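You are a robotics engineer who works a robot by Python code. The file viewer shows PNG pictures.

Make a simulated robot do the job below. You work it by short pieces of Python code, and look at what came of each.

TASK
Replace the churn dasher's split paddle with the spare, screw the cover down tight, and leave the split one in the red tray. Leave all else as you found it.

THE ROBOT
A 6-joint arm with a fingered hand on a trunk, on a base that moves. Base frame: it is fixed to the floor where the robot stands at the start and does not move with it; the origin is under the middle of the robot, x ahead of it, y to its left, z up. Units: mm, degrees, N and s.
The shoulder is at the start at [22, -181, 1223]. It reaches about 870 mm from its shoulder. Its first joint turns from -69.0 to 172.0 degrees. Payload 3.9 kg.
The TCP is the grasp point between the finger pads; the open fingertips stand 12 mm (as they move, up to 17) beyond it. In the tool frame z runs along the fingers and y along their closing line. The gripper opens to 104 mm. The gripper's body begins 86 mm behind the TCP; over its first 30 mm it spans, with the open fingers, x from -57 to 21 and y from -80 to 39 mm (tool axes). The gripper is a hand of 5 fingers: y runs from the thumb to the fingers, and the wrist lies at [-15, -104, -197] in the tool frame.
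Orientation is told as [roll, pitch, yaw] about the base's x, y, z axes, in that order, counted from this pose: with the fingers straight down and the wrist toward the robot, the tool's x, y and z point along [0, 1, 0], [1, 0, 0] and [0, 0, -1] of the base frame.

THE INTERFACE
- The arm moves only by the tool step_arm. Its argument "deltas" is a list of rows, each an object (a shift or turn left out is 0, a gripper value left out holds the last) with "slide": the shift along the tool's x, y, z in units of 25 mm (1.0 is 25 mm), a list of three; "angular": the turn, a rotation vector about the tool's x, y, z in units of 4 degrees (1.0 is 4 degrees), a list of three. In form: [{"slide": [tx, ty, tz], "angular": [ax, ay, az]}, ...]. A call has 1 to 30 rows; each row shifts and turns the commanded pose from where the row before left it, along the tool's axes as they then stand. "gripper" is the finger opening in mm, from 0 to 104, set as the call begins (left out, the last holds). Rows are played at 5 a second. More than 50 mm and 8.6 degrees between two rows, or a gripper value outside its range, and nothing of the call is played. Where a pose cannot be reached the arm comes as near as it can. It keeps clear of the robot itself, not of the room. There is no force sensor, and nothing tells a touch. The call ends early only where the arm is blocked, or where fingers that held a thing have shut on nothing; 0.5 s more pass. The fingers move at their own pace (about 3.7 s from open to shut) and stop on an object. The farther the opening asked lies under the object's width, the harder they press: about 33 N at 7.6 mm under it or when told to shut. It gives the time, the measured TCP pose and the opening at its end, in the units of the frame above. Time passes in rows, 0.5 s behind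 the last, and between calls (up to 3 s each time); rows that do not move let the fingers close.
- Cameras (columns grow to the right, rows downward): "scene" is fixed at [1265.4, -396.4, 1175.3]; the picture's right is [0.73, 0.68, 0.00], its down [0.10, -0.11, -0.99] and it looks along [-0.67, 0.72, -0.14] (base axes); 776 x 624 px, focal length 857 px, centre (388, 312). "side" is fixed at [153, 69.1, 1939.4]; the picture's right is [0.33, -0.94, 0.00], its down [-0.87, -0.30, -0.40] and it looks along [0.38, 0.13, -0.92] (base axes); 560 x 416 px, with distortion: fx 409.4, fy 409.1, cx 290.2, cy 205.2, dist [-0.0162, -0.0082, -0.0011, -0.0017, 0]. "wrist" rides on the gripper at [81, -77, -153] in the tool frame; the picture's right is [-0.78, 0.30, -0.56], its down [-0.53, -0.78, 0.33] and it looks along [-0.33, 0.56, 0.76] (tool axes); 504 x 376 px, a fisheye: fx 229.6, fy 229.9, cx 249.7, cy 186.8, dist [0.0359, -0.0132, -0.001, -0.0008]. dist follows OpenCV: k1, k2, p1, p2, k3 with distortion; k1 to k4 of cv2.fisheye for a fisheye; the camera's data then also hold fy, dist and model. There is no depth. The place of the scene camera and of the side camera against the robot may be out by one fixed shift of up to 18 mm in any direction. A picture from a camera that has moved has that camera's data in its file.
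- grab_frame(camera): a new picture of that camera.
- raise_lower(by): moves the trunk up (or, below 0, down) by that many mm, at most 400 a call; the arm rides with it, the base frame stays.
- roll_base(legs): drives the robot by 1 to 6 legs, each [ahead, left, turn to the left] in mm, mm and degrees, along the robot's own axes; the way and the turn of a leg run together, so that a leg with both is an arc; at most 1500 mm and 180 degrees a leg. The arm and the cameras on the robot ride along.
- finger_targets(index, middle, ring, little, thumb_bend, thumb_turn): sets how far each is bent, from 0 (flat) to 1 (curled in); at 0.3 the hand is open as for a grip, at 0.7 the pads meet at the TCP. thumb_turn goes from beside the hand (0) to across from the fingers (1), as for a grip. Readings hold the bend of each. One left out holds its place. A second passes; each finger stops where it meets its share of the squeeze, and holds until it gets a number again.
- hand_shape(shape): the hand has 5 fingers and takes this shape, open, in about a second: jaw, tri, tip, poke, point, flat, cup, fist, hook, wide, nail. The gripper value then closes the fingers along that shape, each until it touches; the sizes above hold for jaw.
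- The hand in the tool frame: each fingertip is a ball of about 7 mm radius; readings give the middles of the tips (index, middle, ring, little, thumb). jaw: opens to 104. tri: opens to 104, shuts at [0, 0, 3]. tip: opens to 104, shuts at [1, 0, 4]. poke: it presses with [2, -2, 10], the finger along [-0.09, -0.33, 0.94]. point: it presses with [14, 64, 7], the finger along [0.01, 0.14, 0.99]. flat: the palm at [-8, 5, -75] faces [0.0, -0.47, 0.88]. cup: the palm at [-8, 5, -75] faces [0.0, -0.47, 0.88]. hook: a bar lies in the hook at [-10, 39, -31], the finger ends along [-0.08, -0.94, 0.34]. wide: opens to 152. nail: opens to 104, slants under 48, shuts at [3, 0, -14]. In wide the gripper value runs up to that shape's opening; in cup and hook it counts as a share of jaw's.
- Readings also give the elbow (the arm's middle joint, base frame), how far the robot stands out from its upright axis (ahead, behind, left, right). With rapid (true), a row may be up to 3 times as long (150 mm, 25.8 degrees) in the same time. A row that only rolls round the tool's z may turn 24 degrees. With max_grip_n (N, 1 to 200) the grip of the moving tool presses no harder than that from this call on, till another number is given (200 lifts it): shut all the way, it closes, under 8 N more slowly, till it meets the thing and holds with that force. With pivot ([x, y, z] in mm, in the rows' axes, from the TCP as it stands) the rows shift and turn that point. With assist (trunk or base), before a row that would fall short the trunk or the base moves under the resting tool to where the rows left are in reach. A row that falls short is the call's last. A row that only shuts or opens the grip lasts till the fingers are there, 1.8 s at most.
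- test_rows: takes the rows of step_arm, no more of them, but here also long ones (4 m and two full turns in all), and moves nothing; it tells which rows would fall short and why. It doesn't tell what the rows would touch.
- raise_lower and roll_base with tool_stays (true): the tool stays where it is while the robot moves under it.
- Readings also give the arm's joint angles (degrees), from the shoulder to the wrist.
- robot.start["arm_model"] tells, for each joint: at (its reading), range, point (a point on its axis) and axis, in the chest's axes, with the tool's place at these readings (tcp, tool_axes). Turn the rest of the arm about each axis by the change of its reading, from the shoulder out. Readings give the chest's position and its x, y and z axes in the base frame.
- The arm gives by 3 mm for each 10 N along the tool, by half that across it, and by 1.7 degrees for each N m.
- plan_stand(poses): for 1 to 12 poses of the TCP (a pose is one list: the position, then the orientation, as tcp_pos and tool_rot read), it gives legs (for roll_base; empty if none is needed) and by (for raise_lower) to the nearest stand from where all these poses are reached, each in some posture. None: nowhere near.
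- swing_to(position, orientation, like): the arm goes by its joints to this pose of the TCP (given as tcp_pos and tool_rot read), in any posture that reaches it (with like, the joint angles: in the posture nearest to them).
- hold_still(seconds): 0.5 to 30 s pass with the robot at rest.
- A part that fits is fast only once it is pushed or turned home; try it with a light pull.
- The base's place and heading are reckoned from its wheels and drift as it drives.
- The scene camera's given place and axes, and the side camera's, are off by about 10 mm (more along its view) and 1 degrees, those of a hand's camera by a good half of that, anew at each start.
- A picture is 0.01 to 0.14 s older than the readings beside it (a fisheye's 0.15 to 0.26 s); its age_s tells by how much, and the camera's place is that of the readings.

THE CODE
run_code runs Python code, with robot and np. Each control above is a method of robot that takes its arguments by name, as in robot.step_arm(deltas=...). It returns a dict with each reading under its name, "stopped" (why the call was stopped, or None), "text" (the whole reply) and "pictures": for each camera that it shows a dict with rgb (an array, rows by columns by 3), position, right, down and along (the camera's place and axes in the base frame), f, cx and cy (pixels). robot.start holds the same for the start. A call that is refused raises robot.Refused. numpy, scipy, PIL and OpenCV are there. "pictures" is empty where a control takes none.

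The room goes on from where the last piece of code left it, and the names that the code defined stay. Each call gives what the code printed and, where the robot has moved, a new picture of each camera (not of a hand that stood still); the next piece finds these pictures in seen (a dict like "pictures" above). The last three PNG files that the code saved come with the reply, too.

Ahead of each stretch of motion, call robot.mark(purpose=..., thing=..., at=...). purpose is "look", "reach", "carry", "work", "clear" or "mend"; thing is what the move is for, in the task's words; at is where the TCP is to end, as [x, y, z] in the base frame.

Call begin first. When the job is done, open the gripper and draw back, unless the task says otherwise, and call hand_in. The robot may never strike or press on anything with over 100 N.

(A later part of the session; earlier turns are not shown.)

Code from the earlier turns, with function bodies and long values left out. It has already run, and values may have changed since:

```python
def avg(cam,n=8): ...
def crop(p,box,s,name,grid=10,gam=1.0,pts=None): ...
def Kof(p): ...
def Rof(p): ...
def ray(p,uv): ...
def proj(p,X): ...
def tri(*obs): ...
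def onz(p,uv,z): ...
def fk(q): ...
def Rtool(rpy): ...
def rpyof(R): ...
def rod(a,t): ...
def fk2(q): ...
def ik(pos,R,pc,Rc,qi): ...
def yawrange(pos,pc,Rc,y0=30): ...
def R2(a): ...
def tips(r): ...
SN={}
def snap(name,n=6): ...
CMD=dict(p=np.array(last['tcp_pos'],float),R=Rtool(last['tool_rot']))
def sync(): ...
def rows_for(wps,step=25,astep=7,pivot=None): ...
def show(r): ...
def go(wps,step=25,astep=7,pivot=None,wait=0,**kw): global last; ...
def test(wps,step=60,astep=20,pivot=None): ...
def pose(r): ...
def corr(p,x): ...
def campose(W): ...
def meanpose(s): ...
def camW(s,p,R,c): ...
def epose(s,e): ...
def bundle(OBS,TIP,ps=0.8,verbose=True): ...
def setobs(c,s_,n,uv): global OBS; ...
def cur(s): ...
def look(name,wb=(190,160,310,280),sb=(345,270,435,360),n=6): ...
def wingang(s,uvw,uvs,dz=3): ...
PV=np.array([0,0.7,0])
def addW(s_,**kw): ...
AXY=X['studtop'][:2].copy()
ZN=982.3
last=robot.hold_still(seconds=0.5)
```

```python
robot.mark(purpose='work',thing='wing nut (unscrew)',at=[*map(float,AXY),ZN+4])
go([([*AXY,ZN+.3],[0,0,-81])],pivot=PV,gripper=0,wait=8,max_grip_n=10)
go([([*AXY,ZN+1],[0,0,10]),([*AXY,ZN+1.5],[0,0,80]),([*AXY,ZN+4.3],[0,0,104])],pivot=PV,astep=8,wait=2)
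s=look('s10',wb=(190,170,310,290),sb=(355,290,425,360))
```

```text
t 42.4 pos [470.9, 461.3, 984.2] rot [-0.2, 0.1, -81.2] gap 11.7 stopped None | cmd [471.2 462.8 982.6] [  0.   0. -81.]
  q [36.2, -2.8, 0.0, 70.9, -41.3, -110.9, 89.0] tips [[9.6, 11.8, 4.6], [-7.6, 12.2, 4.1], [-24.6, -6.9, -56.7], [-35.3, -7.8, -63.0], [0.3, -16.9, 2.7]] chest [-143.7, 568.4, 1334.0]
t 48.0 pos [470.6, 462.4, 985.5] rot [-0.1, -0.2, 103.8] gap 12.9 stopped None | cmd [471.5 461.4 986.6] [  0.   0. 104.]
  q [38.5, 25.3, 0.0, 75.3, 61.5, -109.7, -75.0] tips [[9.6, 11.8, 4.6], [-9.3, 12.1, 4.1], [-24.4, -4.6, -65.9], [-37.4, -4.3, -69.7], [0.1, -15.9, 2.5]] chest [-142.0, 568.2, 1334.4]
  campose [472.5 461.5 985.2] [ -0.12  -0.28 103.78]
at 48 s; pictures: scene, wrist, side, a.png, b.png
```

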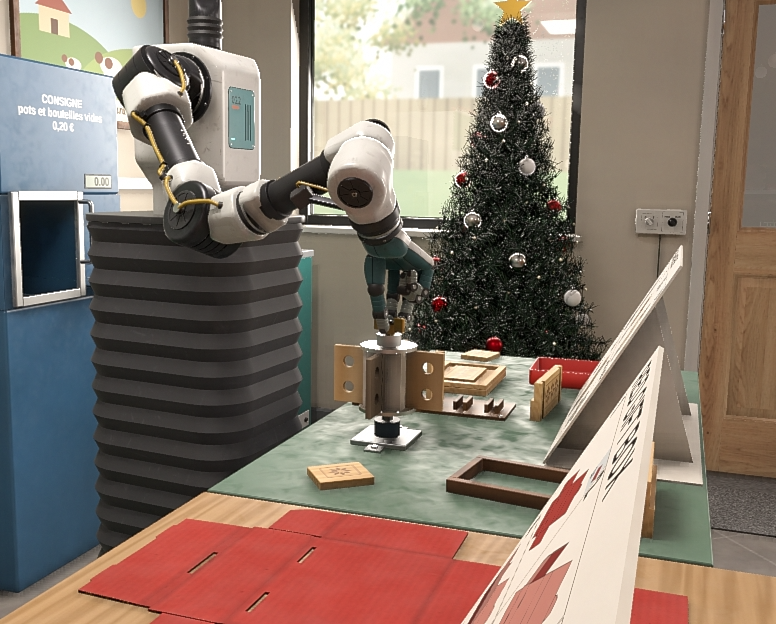

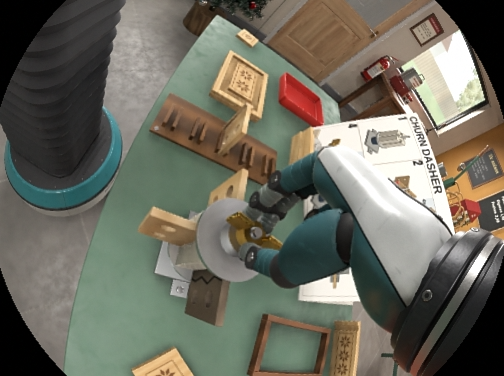

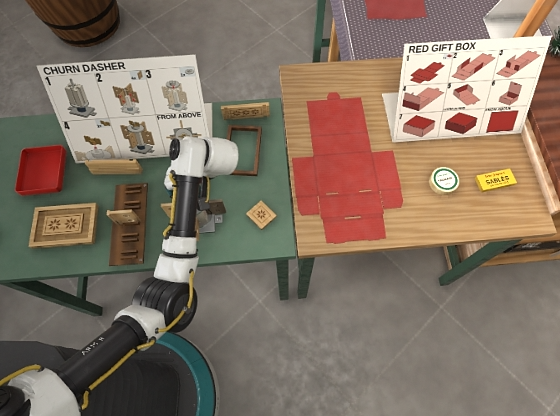

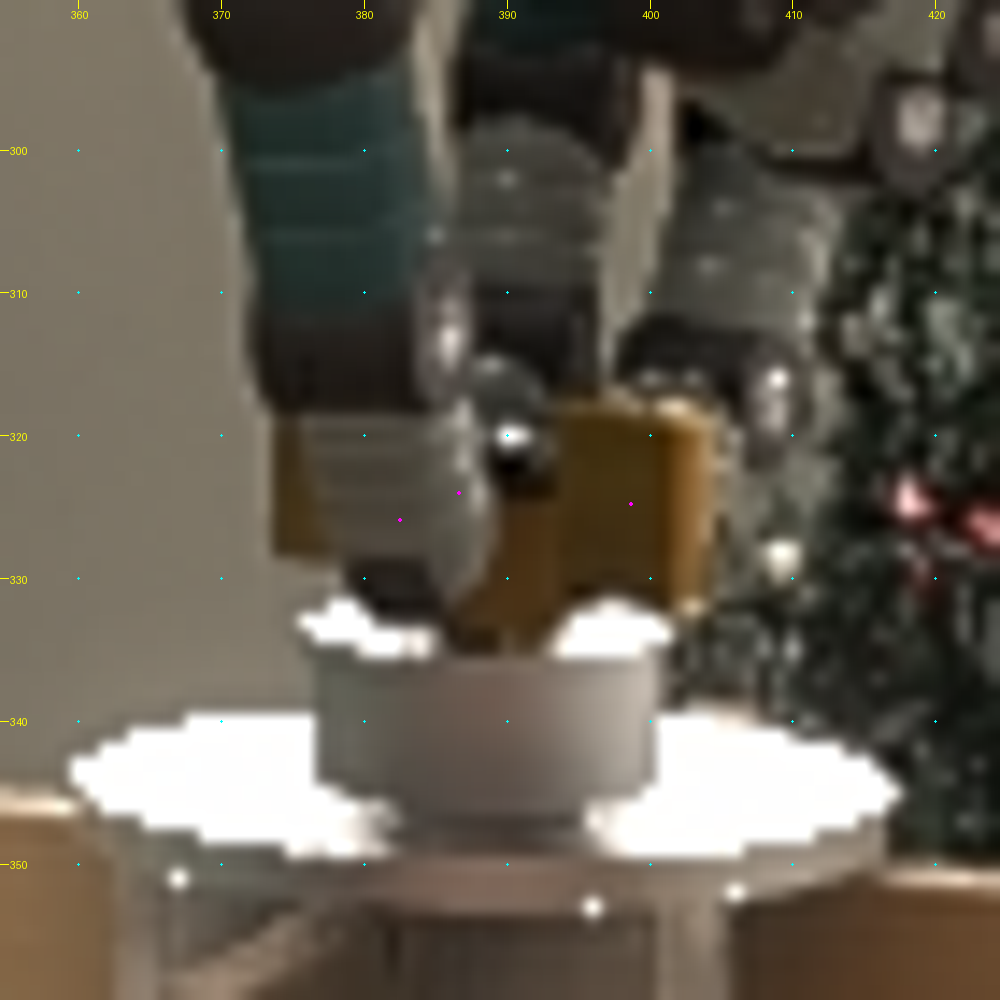

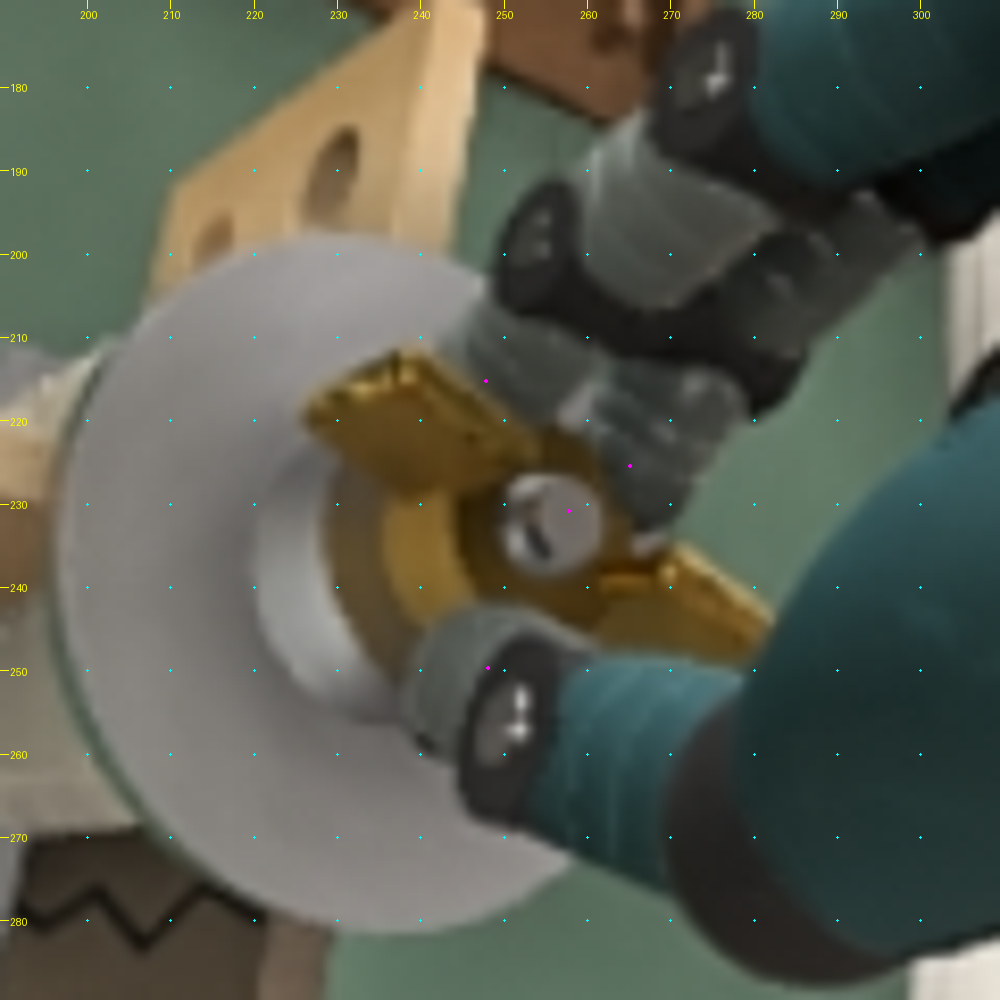

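```python
def unscrew(zg,y0=-80,y1=104):
    yn=rpyof(CMD['R'])[2]
    robot.mark(purpose='reach',thing='wing nut (next half turn)',at=[*map(float,AXY),zg])
    go([([*AXY,zg+.8],[0,0,yn])],gripper=64,wait=5,pivot=PV)
    go([([*AXY,zg+.6],[0,0,15]),([*AXY,zg],[0,0,y0])],pivot=PV,astep=8.4)
    robot.mark(purpose='work',thing='wing nut (unscrew)',at=[*map(float,AXY),zg+4])
    go([],pivot=PV,gripper=0,wait=9,max_grip_n=10)
    go([([*AXY,zg+.7],[0,0,10]),([*AXY,zg+1.2],[0,0,80]),([*AXY,zg+4],[0,0,y1])],pivot=PV,astep=8,wait=2)
unscrew(ZN+1.0)
s=look('s11',wb=(190,170,310,290),sb=(355,290,425,360))
```

```text
t 49.7 pos [471.7, 458.7, 985.3] rot [0.1, -0.1, 103.8] gap 65.8 stopped None | cmd [471.5 461.4 984.1] [  0.   0. 104.]
  q [38.7, 25.3, 0.0, 74.7, 61.2, -109.8, -75.4] tips [[9.4, 38.8, 3.5], [-9.3, 39.4, 3.9], [-25.2, -6.8, -55.8], [-35.8, -7.7, -62.3], [0.2, -39.7, 2.2]] chest [-144.3, 566.3, 1333.9]
t 55.0 pos [470.0, 460.9, 985.7] rot [0.0, 0.2, -80.2] gap 65.8 stopped None | cmd [471.2 462.8 983.3] [  0.   0. -80.]
  q [35.9, -2.8, 0.0, 71.7, -41.4, -110.6, 88.0] tips [[9.4, 38.8, 3.5], [-9.3, 39.4, 3.9], [-25.2, -6.8, -55.8], [-37.3, -8.1, -62.6], [0.2, -39.7, 2.2]] chest [-143.4, 568.9, 1333.5]
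t 58.7 pos [470.1, 460.6, 985.7] rot [0.0, 0.1, -80.0] gap 11.4 stopped None | cmd [471.2 462.8 983.3] [  0.   0. -80.]
  q [35.9, -2.9, 0.0, 71.7, -41.5, -110.5, 87.9] tips [[9.8, 12.2, 5.5], [-8.8, 12.6, 4.3], [-24.9, -4.9, -64.5], [-36.7, -5.2, -70.7], [-0.3, -16.6, 3.4]] chest [-144.0, 568.5, 1333.6]
t 64.1 pos [470.6, 463.0, 986.5] rot [0.0, -0.4, 104.0] gap 11.4 stopped None | cmd [471.5 461.4 987.3] [  0.   0. 104.]
  q [38.5, 25.4, 0.0, 75.5, 61.9, -109.9, -74.9] tips [[8.5, 12.8, 5.1], [-8.8, 12.6, 4.3], [-24.8, -3.8, -65.2], [-36.7, -5.2, -70.7], [-0.6, -17.0, 2.9]] chest [-142.7, 567.6, 1334.0]
  campose [471.9 462.7 988.1] [ -0.09  -0.51 103.86]
at 64 s; pictures: scene, wrist, side, a.png, b.png
```

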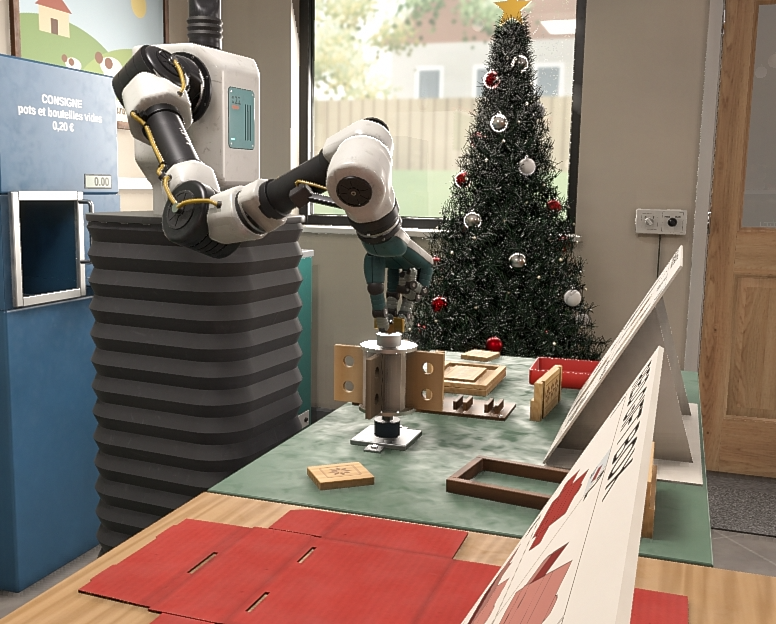

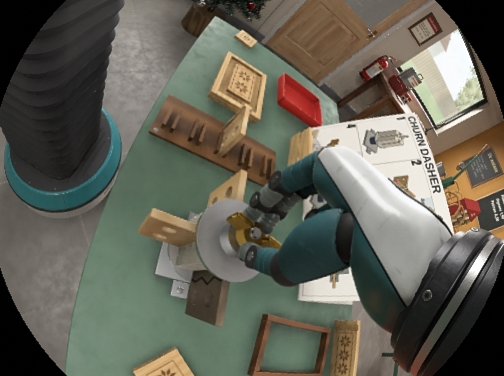

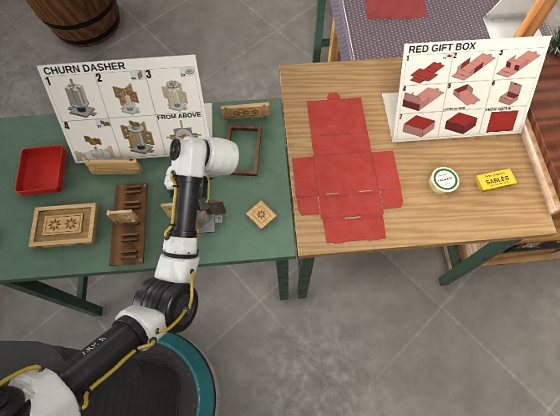

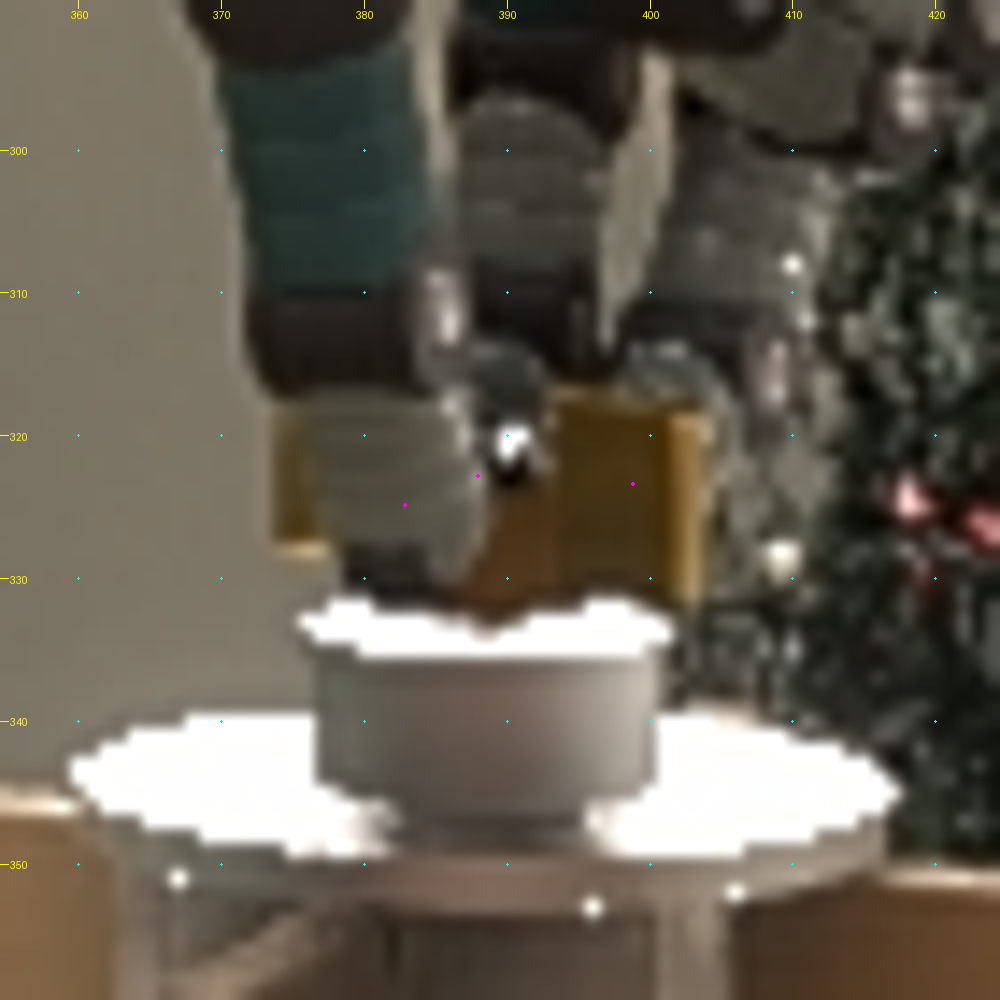

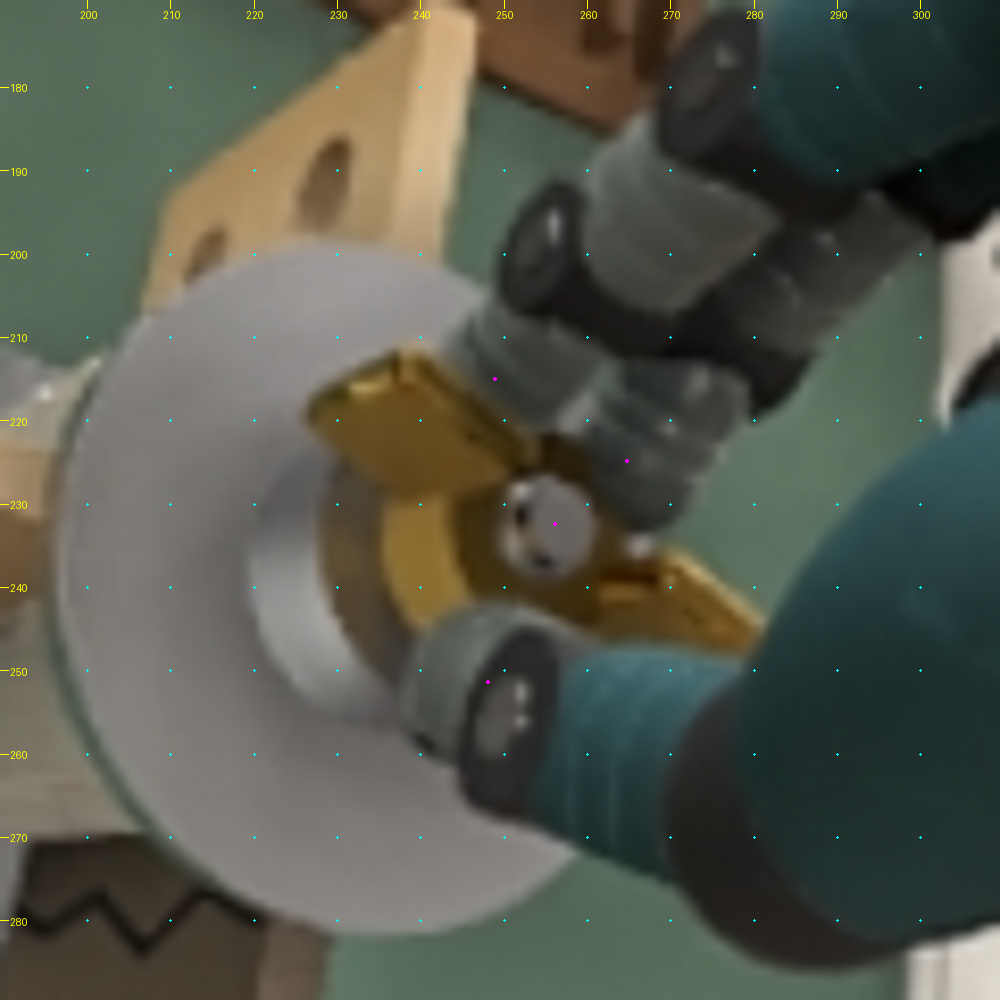

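```python
unscrew(ZN+1.2,y0=-81)
s=look('s12',wb=(190,170,310,290),sb=(355,290,425,360))
```

```text
t 65.7 pos [470.5, 460.5, 987.4] rot [-0.3, -0.2, 104.1] gap 65.9 stopped None | cmd [471.5 461.4 984.3] [  0.   0. 104.]
  q [38.8, 25.3, 0.0, 74.9, 61.4, -110.0, -75.4] tips [[9.6, 39.3, 4.0], [-9.5, 38.4, 3.3], [-26.0, -6.0, -55.8], [-36.0, -7.2, -62.2], [-0.3, -40.1, 3.0]] chest [-143.1, 567.3, 1334.2]
t 70.9 pos [470.2, 460.9, 987.7] rot [0.1, -0.1, -81.0] gap 65.9 stopped None | cmd [471.2 462.8 983.5] [  0.   0. -81.]
  q [36.2, -2.8, 0.0, 71.5, -41.7, -111.0, 88.6] tips [[9.6, 39.3, 4.0], [-9.5, 38.4, 3.3], [-25.0, -6.2, -56.0], [-36.7, -9.4, -61.6], [-0.3, -40.1, 3.0]] chest [-144.7, 568.7, 1335.0]
t 74.8 pos [470.0, 460.8, 987.0] rot [0.1, 0.0, -81.0] gap 11.3 stopped None | cmd [471.2 462.8 983.5] [  0.   0. -81.]
  q [36.2, -2.8, 0.0, 71.4, -41.7, -110.9, 88.7] tips [[10.1, 12.0, 5.1], [-9.0, 11.0, 2.9], [-24.9, -4.9, -64.9], [-37.2, -5.9, -71.2], [-0.2, -17.4, 2.9]] chest [-143.5, 569.1, 1334.4]
t 80.1 pos [470.9, 461.4, 987.2] rot [0.0, -0.7, 104.0] gap 11.4 stopped None | cmd [471.5 461.4 987.5] [  0.   0. 104.]
  q [38.5, 25.7, 0.0, 75.6, 62.4, -110.1, -74.7] tips [[8.2, 12.4, 5.1], [-8.6, 11.9, 3.3], [-24.9, -4.9, -64.9], [-37.2, -5.9, -71.2], [-0.5, -15.9, 2.5]] chest [-141.0, 567.7, 1334.5]
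  campose [471.4 462.3 989.3] [  0.04  -0.59 103.99]
at 80 s; pictures: scene, wrist, side, a.png, b.png
```

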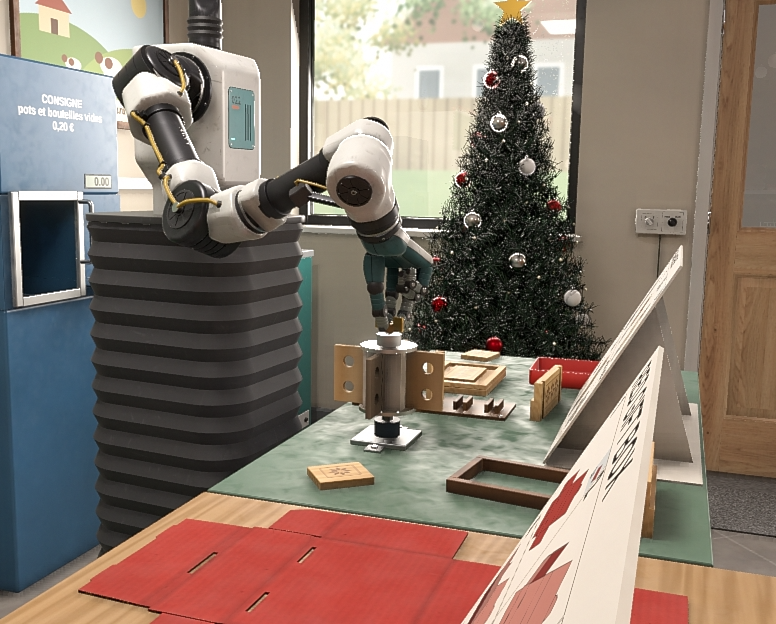

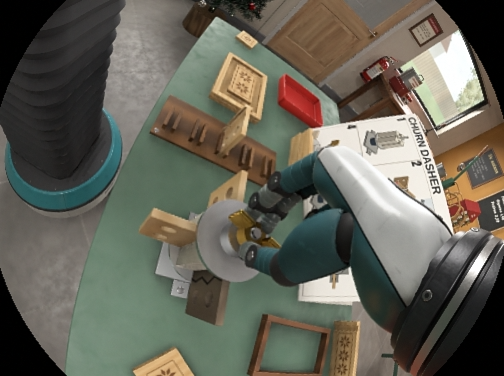

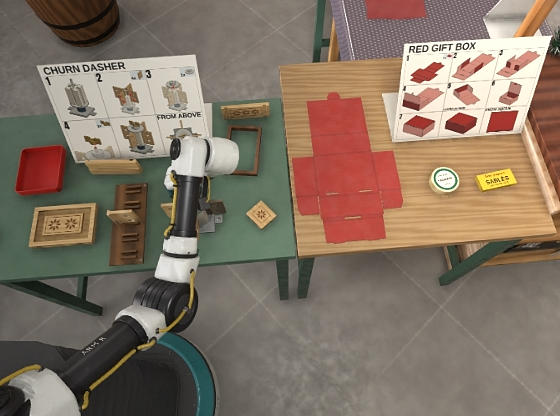

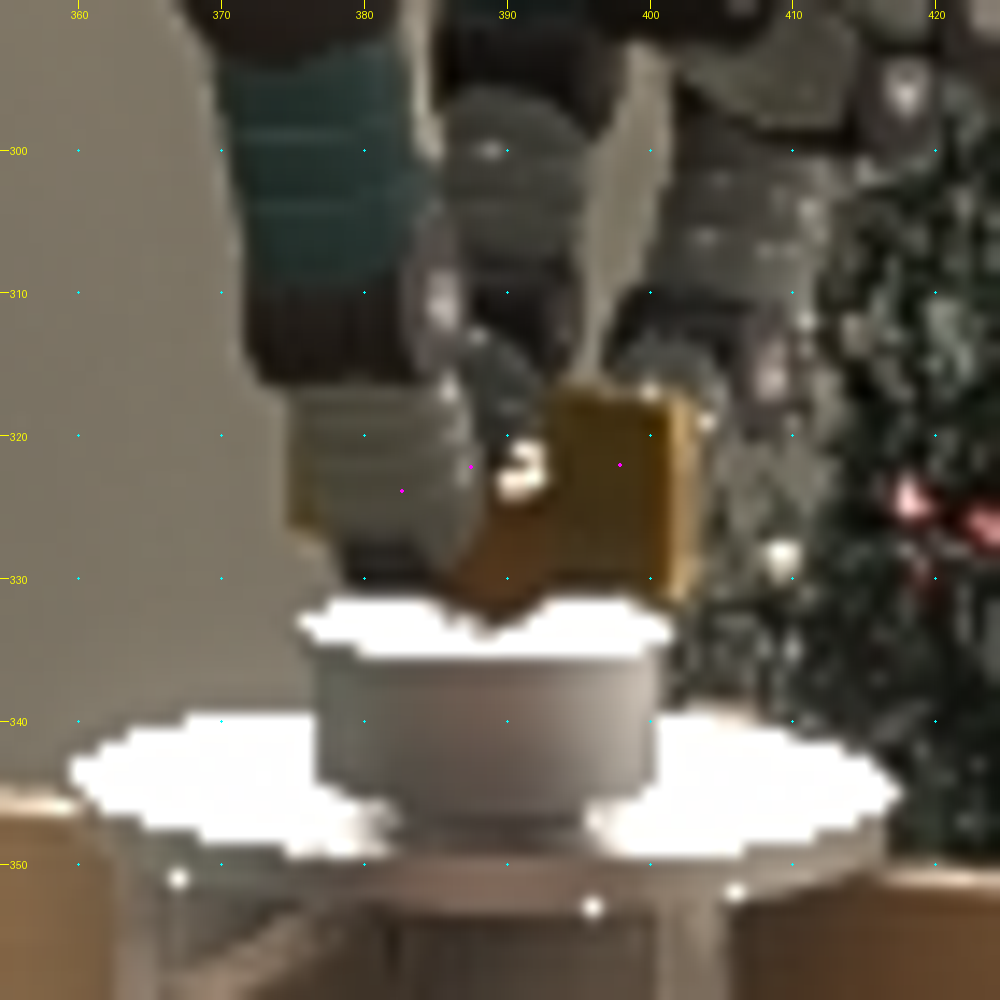

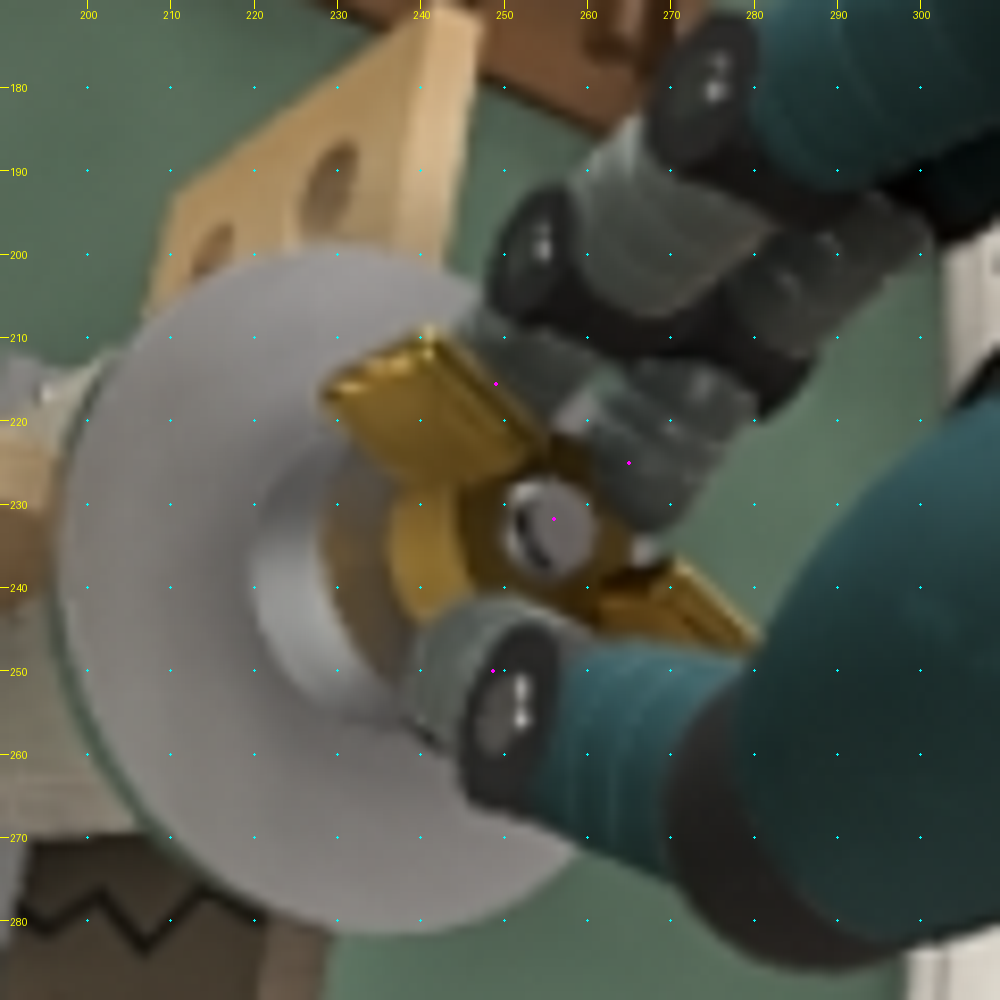

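```python
CMD['p']=CMD['p']+[-0.8,-1.5,3.6];PV=np.array([0,-0.2,0])
def unscrew(zg,y0=-82,y1=108):
    yn=rpyof(CMD['R'])[2]
    robot.mark(purpose='reach',thing='wing nut (next half turn)',at=[*map(float,AXY),zg])
    go([([*AXY,zg+1],[0,0,yn])],gripper=64,wait=5,pivot=PV)
    go([([*AXY,zg+.3],[0,0,15]),([*AXY,zg-.7],[0,0,y0])],pivot=PV,astep=8.4)
    s=snap('tmp',1);d=meanpose(s)[0]-CMD['p'];print('off',d.round(1));CMD['p']=CMD['p']+0.7*d
    robot.mark(purpose='work',thing='wing nut (unscrew)',at=[*map(float,AXY),zg+4])
    go([([*AXY,zg],[0,0,y0])],pivot=PV,gripper=0,wait=8,max_grip_n=10)
    go([([*AXY,zg+.5],[0,0,10]),([*AXY,zg+1.0],[0,0,84]),([*AXY,zg+3.5],[0,0,y1])],pivot=PV,astep=8,wait=2)
unscrew(985.7)
s=look('s13',wb=(190,170,310,290),sb=(355,290,425,360))
```

```text
t 81.8 pos [471.3, 463.3, 986.8] rot [-0.1, -0.1, 104.1] gap 65.4 stopped None | cmd [471.3 462.3 986.7] [  0.   0. 104.]
  q [39.0, 25.0, 0.0, 74.7, 61.1, -110.0, -75.4] tips [[8.8, 39.5, 4.1], [-8.6, 39.1, 3.7], [-25.5, -7.6, -55.7], [-36.2, -8.0, -62.4], [0.3, -41.0, 2.6]] chest [-142.4, 566.7, 1335.4]
t 87.0 pos [469.7, 463.3, 984.4] rot [-0.1, 0.2, -82.1] gap 65.4 stopped None | cmd [471.4 461.9 985. ] [  0.   0. -82.]
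  q [36.6, -2.9, 0.0, 70.4, -41.4, -111.5, 90.1] tips [[8.8, 39.5, 4.1], [-8.6, 39.1, 3.7], [-24.8, -7.0, -55.7], [-36.2, -7.6, -62.0], [0.3, -41.0, 2.6]] chest [-143.9, 569.0, 1334.8]
off [-0.3  2.  -1. ]
t 89.3 pos [471.6, 459.5, 986.6] rot [-0.2, 0.2, -82.1] gap 12.0 stopped None | cmd [471.4 461.9 985.7] [  0.   0. -82.]
  q [36.7, -2.7, 0.0, 70.6, -41.2, -111.5, 89.7] tips [[9.1, 12.3, 5.4], [-8.8, 10.8, 3.5], [-25.4, -6.7, -57.7], [-35.2, -8.2, -63.6], [-0.2, -16.4, 3.6]] chest [-144.2, 568.5, 1334.8]
t 94.9 pos [470.8, 462.3, 987.3] rot [-0.2, -0.4, 108.2] gap 12.0 stopped None | cmd [471.3 462.3 989.2] [  0.   0. 108.]
  q [40.4, 24.5, 0.0, 72.6, 60.8, -112.3, -79.4] tips [[9.4, 10.6, 4.3], [-7.9, 12.5, 4.2], [-24.6, -4.5, -66.5], [-36.8, -4.8, -71.1], [-1.4, -16.4, 2.1]] chest [-143.9, 568.6, 1333.9]
  campose [470.6 462.5 986.2] [ -0.21  -0.41 108.1 ]
at 95 s; pictures: scene, wrist, side, a.png, b.png
```

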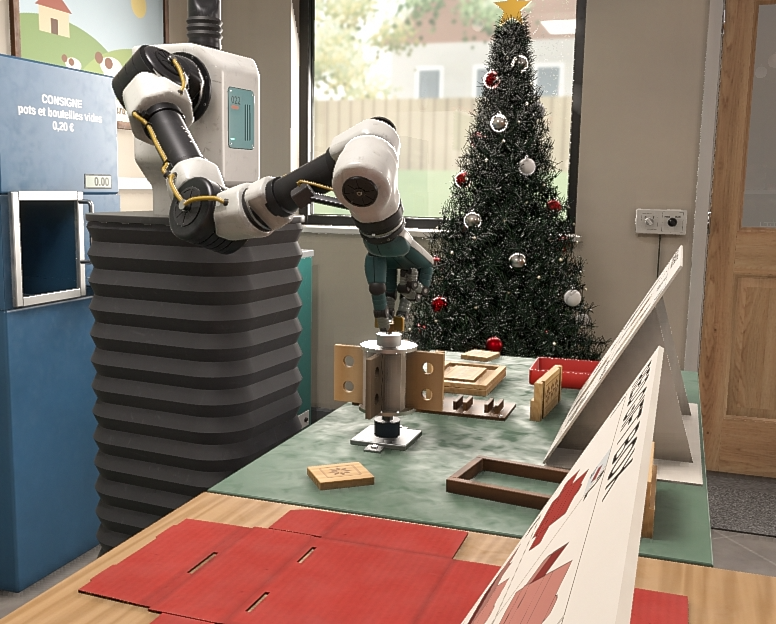

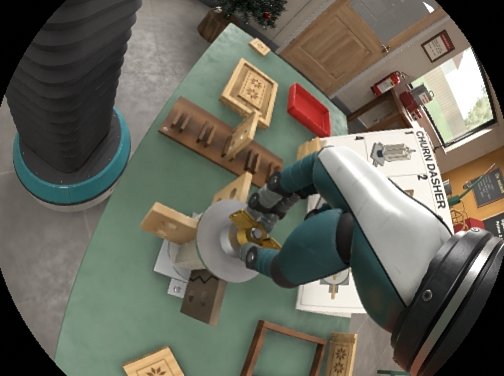

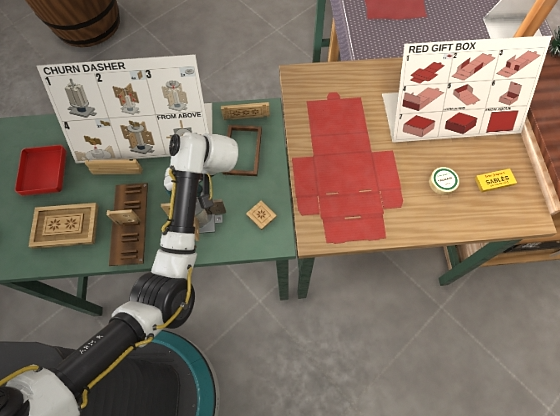

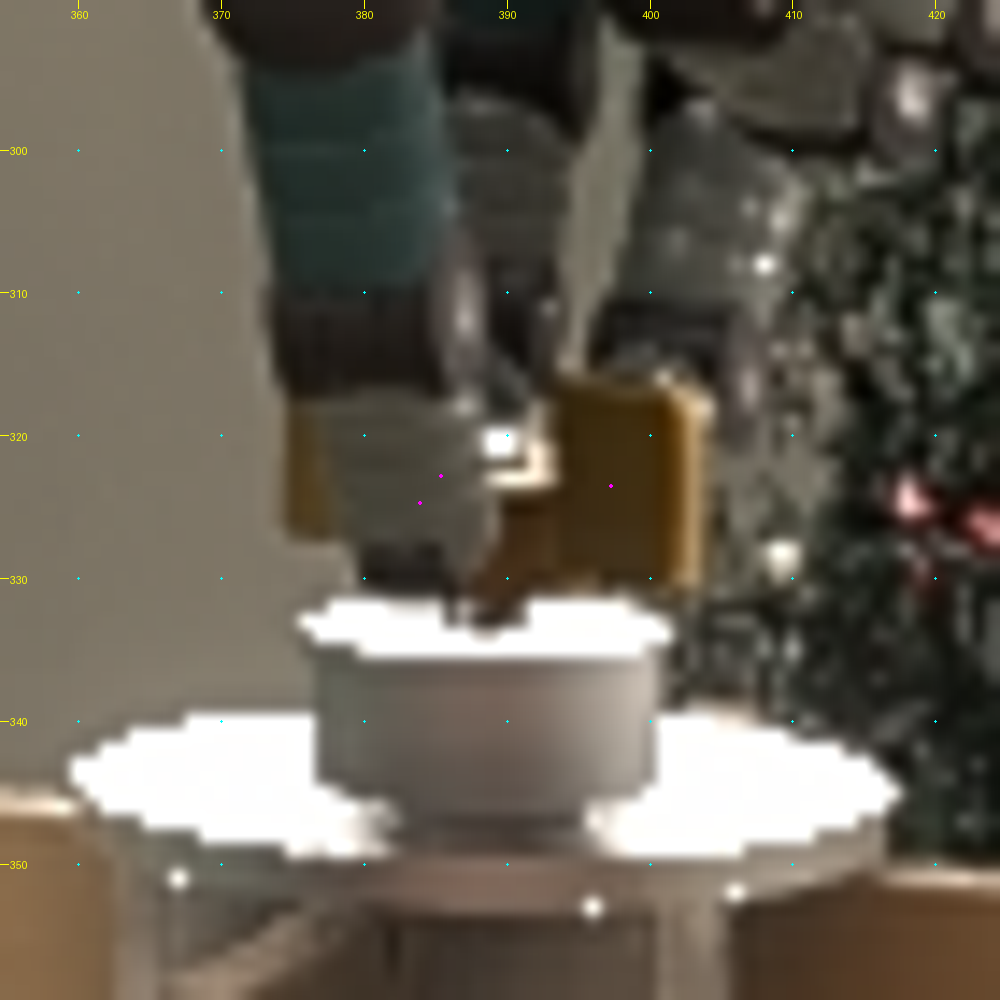

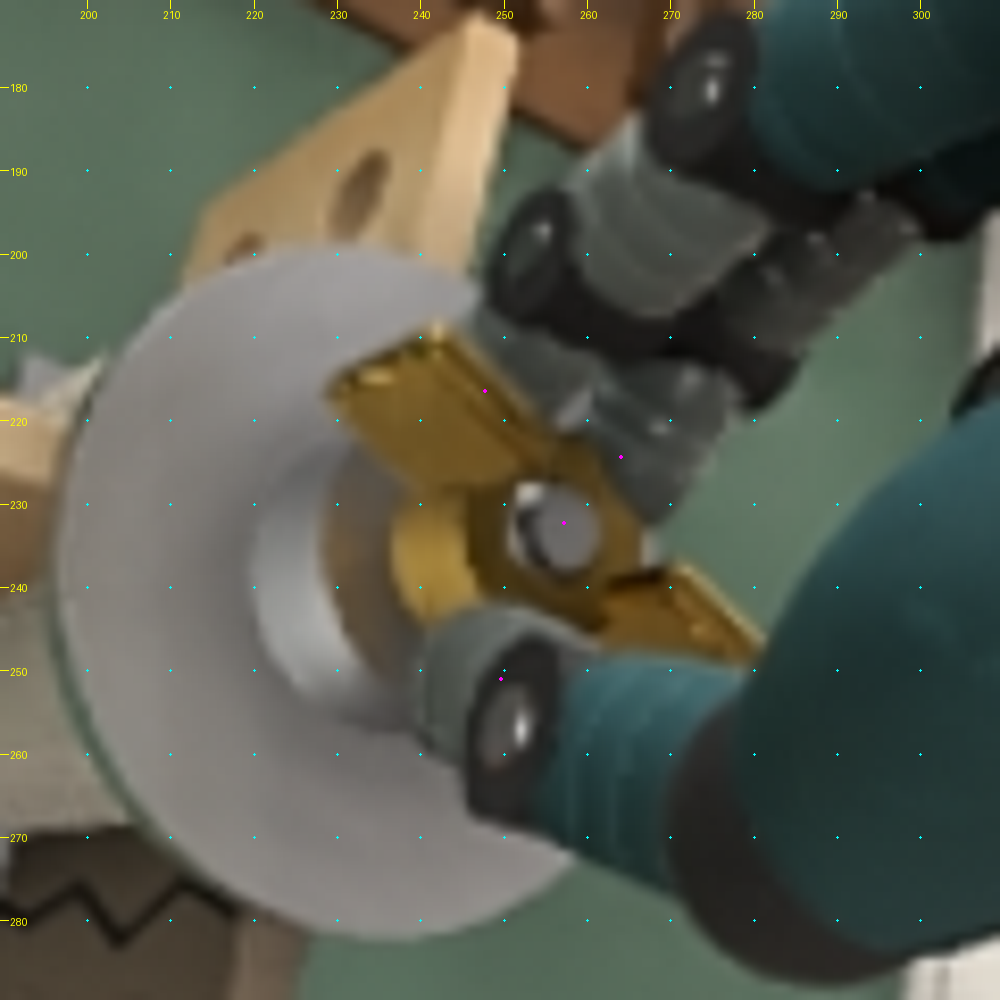

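```python
unscrew(986.3)
s=look('s14',wb=(190,170,310,290),sb=(355,290,425,360))
```

```text
t 96.6 pos [469.8, 461.8, 986.6] rot [-0.3, -0.2, 107.9] gap 62.9 stopped None | cmd [471.3 462.3 987.3] [  0.   0. 108.]
  q [40.5, 24.4, 0.0, 72.4, 60.6, -112.2, -79.4] tips [[8.6, 38.9, 4.0], [-7.6, 38.7, 3.4], [-25.5, -6.8, -56.0], [-35.5, -8.1, -62.4], [-1.0, -39.8, 2.5]] chest [-144.0, 567.6, 1334.6]
t 101.8 pos [472.6, 460.5, 984.1] rot [0.2, 0.1, -82.2] gap 62.4 stopped None | cmd [471.4 461.9 985.6] [  0.   0. -82.]
  q [36.5, -2.8, 0.0, 70.6, -41.2, -111.3, 90.2] tips [[8.6, 38.9, 4.0], [-7.6, 38.7, 3.4], [-25.5, -6.8, -56.0], [-35.5, -8.1, -62.4], [-1.0, -39.8, 2.5]] chest [-143.8, 568.7, 1333.1]
off [ 0.5 -0.3 -1.2]
t 104.1 pos [470.3, 462.0, 985.9] rot [0.1, 0.1, -82.1] gap 15.0 stopped None | cmd [471.4 461.9 986.3] [  0.   0. -82.]
  q [36.5, -2.8, 0.0, 70.8, -41.3, -111.4, 89.8] tips [[9.5, 12.7, 3.5], [-9.0, 12.7, 4.1], [-25.5, -6.8, -56.0], [-35.5, -8.1, -62.4], [0.5, -16.2, 2.7]] chest [-144.3, 568.5, 1333.1]
t 109.7 pos [472.8, 462.3, 987.3] rot [-0.1, -0.3, 108.0] gap 13.1 stopped None | cmd [471.3 462.3 989.8] [  0.   0. 108.]
  q [40.5, 24.5, 0.0, 72.5, 60.8, -112.4, -79.5] tips [[9.3, 13.2, 4.3], [-9.1, 11.9, 4.1], [-25.4, -3.7, -64.9], [-36.2, -5.0, -71.0], [0.5, -16.2, 2.7]] chest [-143.1, 568.4, 1333.9]
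  campose [471.1 462.3 988. ] [ -0.2   -0.39 108.16]
at 110 s; pictures: scene, wrist, side, a.png, b.png
```

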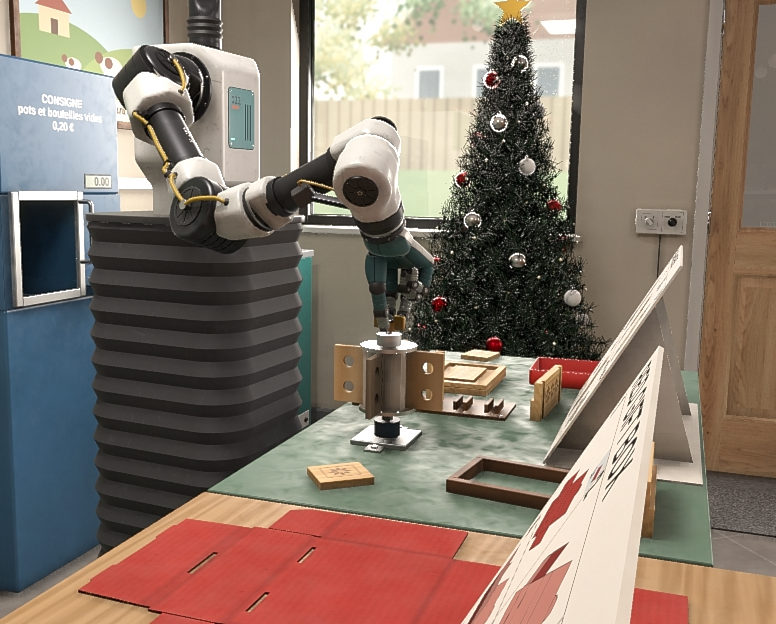

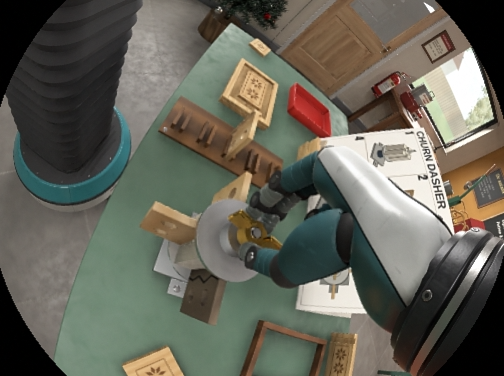

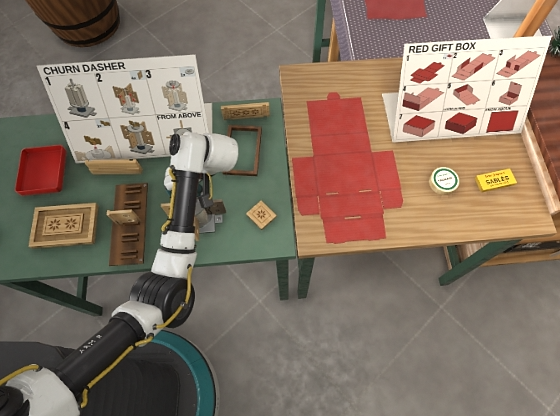

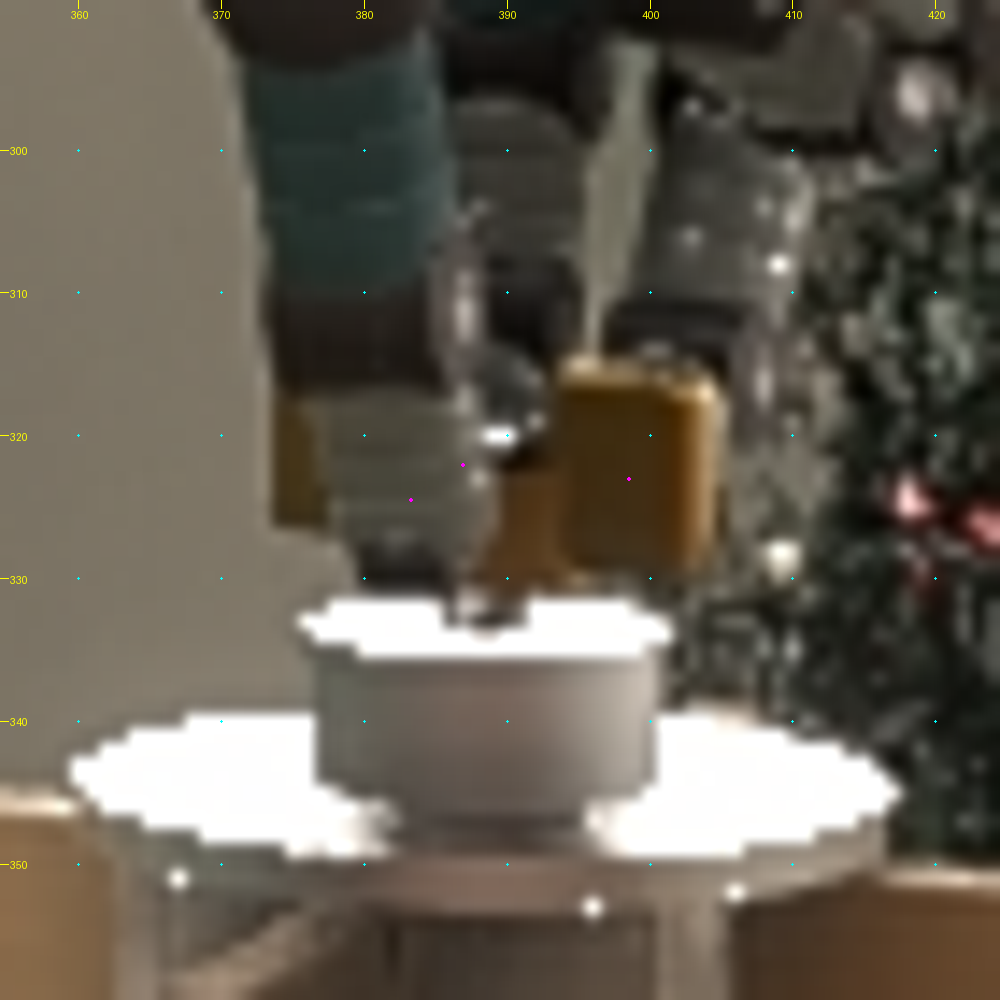

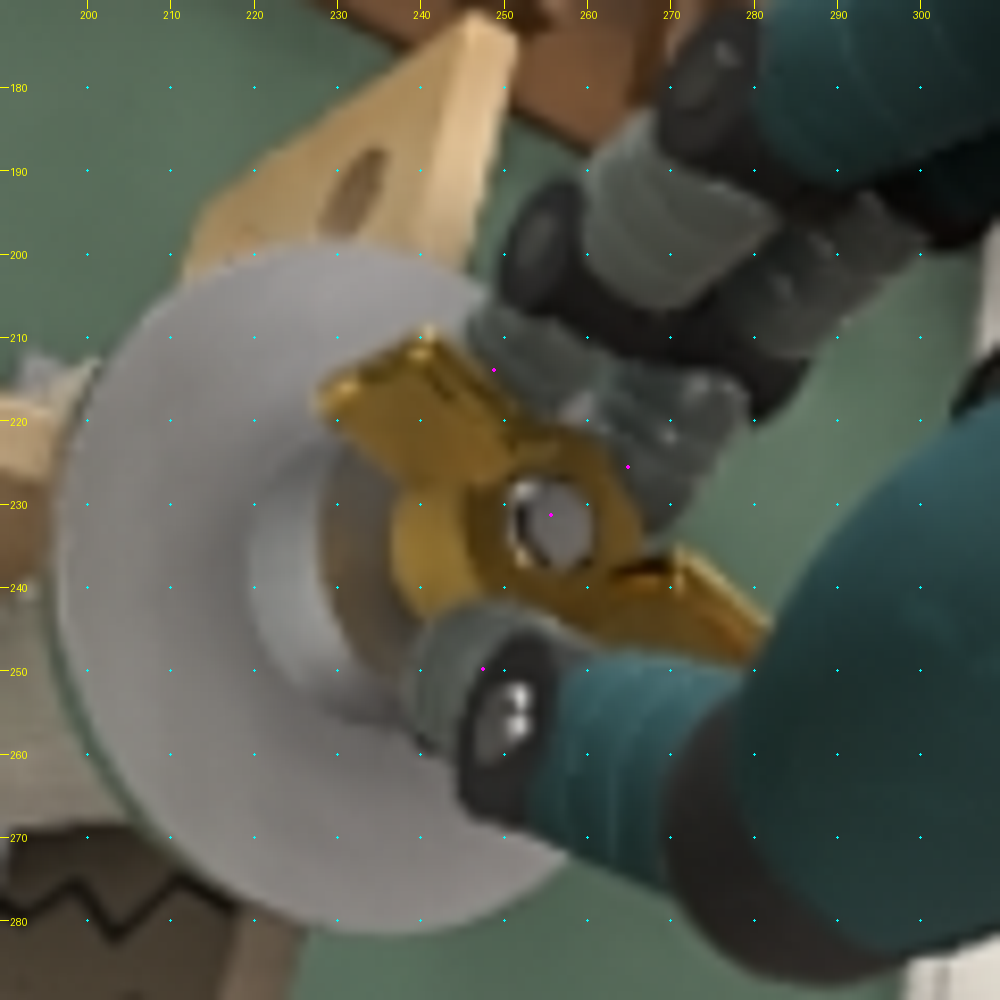

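```python
robot.mark(purpose='work',thing='wing nut (lift off the stud)',at=[*map(float,AXY),992.5])
go([([*AXY,992.5],[0,0,110])],pivot=PV,step=1.5,wait=2)
s=look('s15',wb=(190,170,310,290),sb=(355,290,425,360))
```

```text
t 110.6 pos [471.3, 462.3, 988.7] rot [-0.1, -0.2, 110.2] gap 12.9 stopped None | cmd [471.3 462.3 992.5] [  0.   0. 110.]
  q [41.3, 24.1, 0.0, 71.6, 60.3, -113.6, -81.3] tips [[9.3, 13.2, 4.3], [-9.1, 11.9, 4.1], [-25.4, -3.7, -64.9], [-36.2, -5.0, -71.0], [0.5, -16.2, 2.7]] chest [-142.5, 568.1, 1334.7]
  campose [472.  462.1 987. ] [ -0.17  -0.31 110.07]
at 111 s; pictures: scene, wrist, side, a.png, b.png
```

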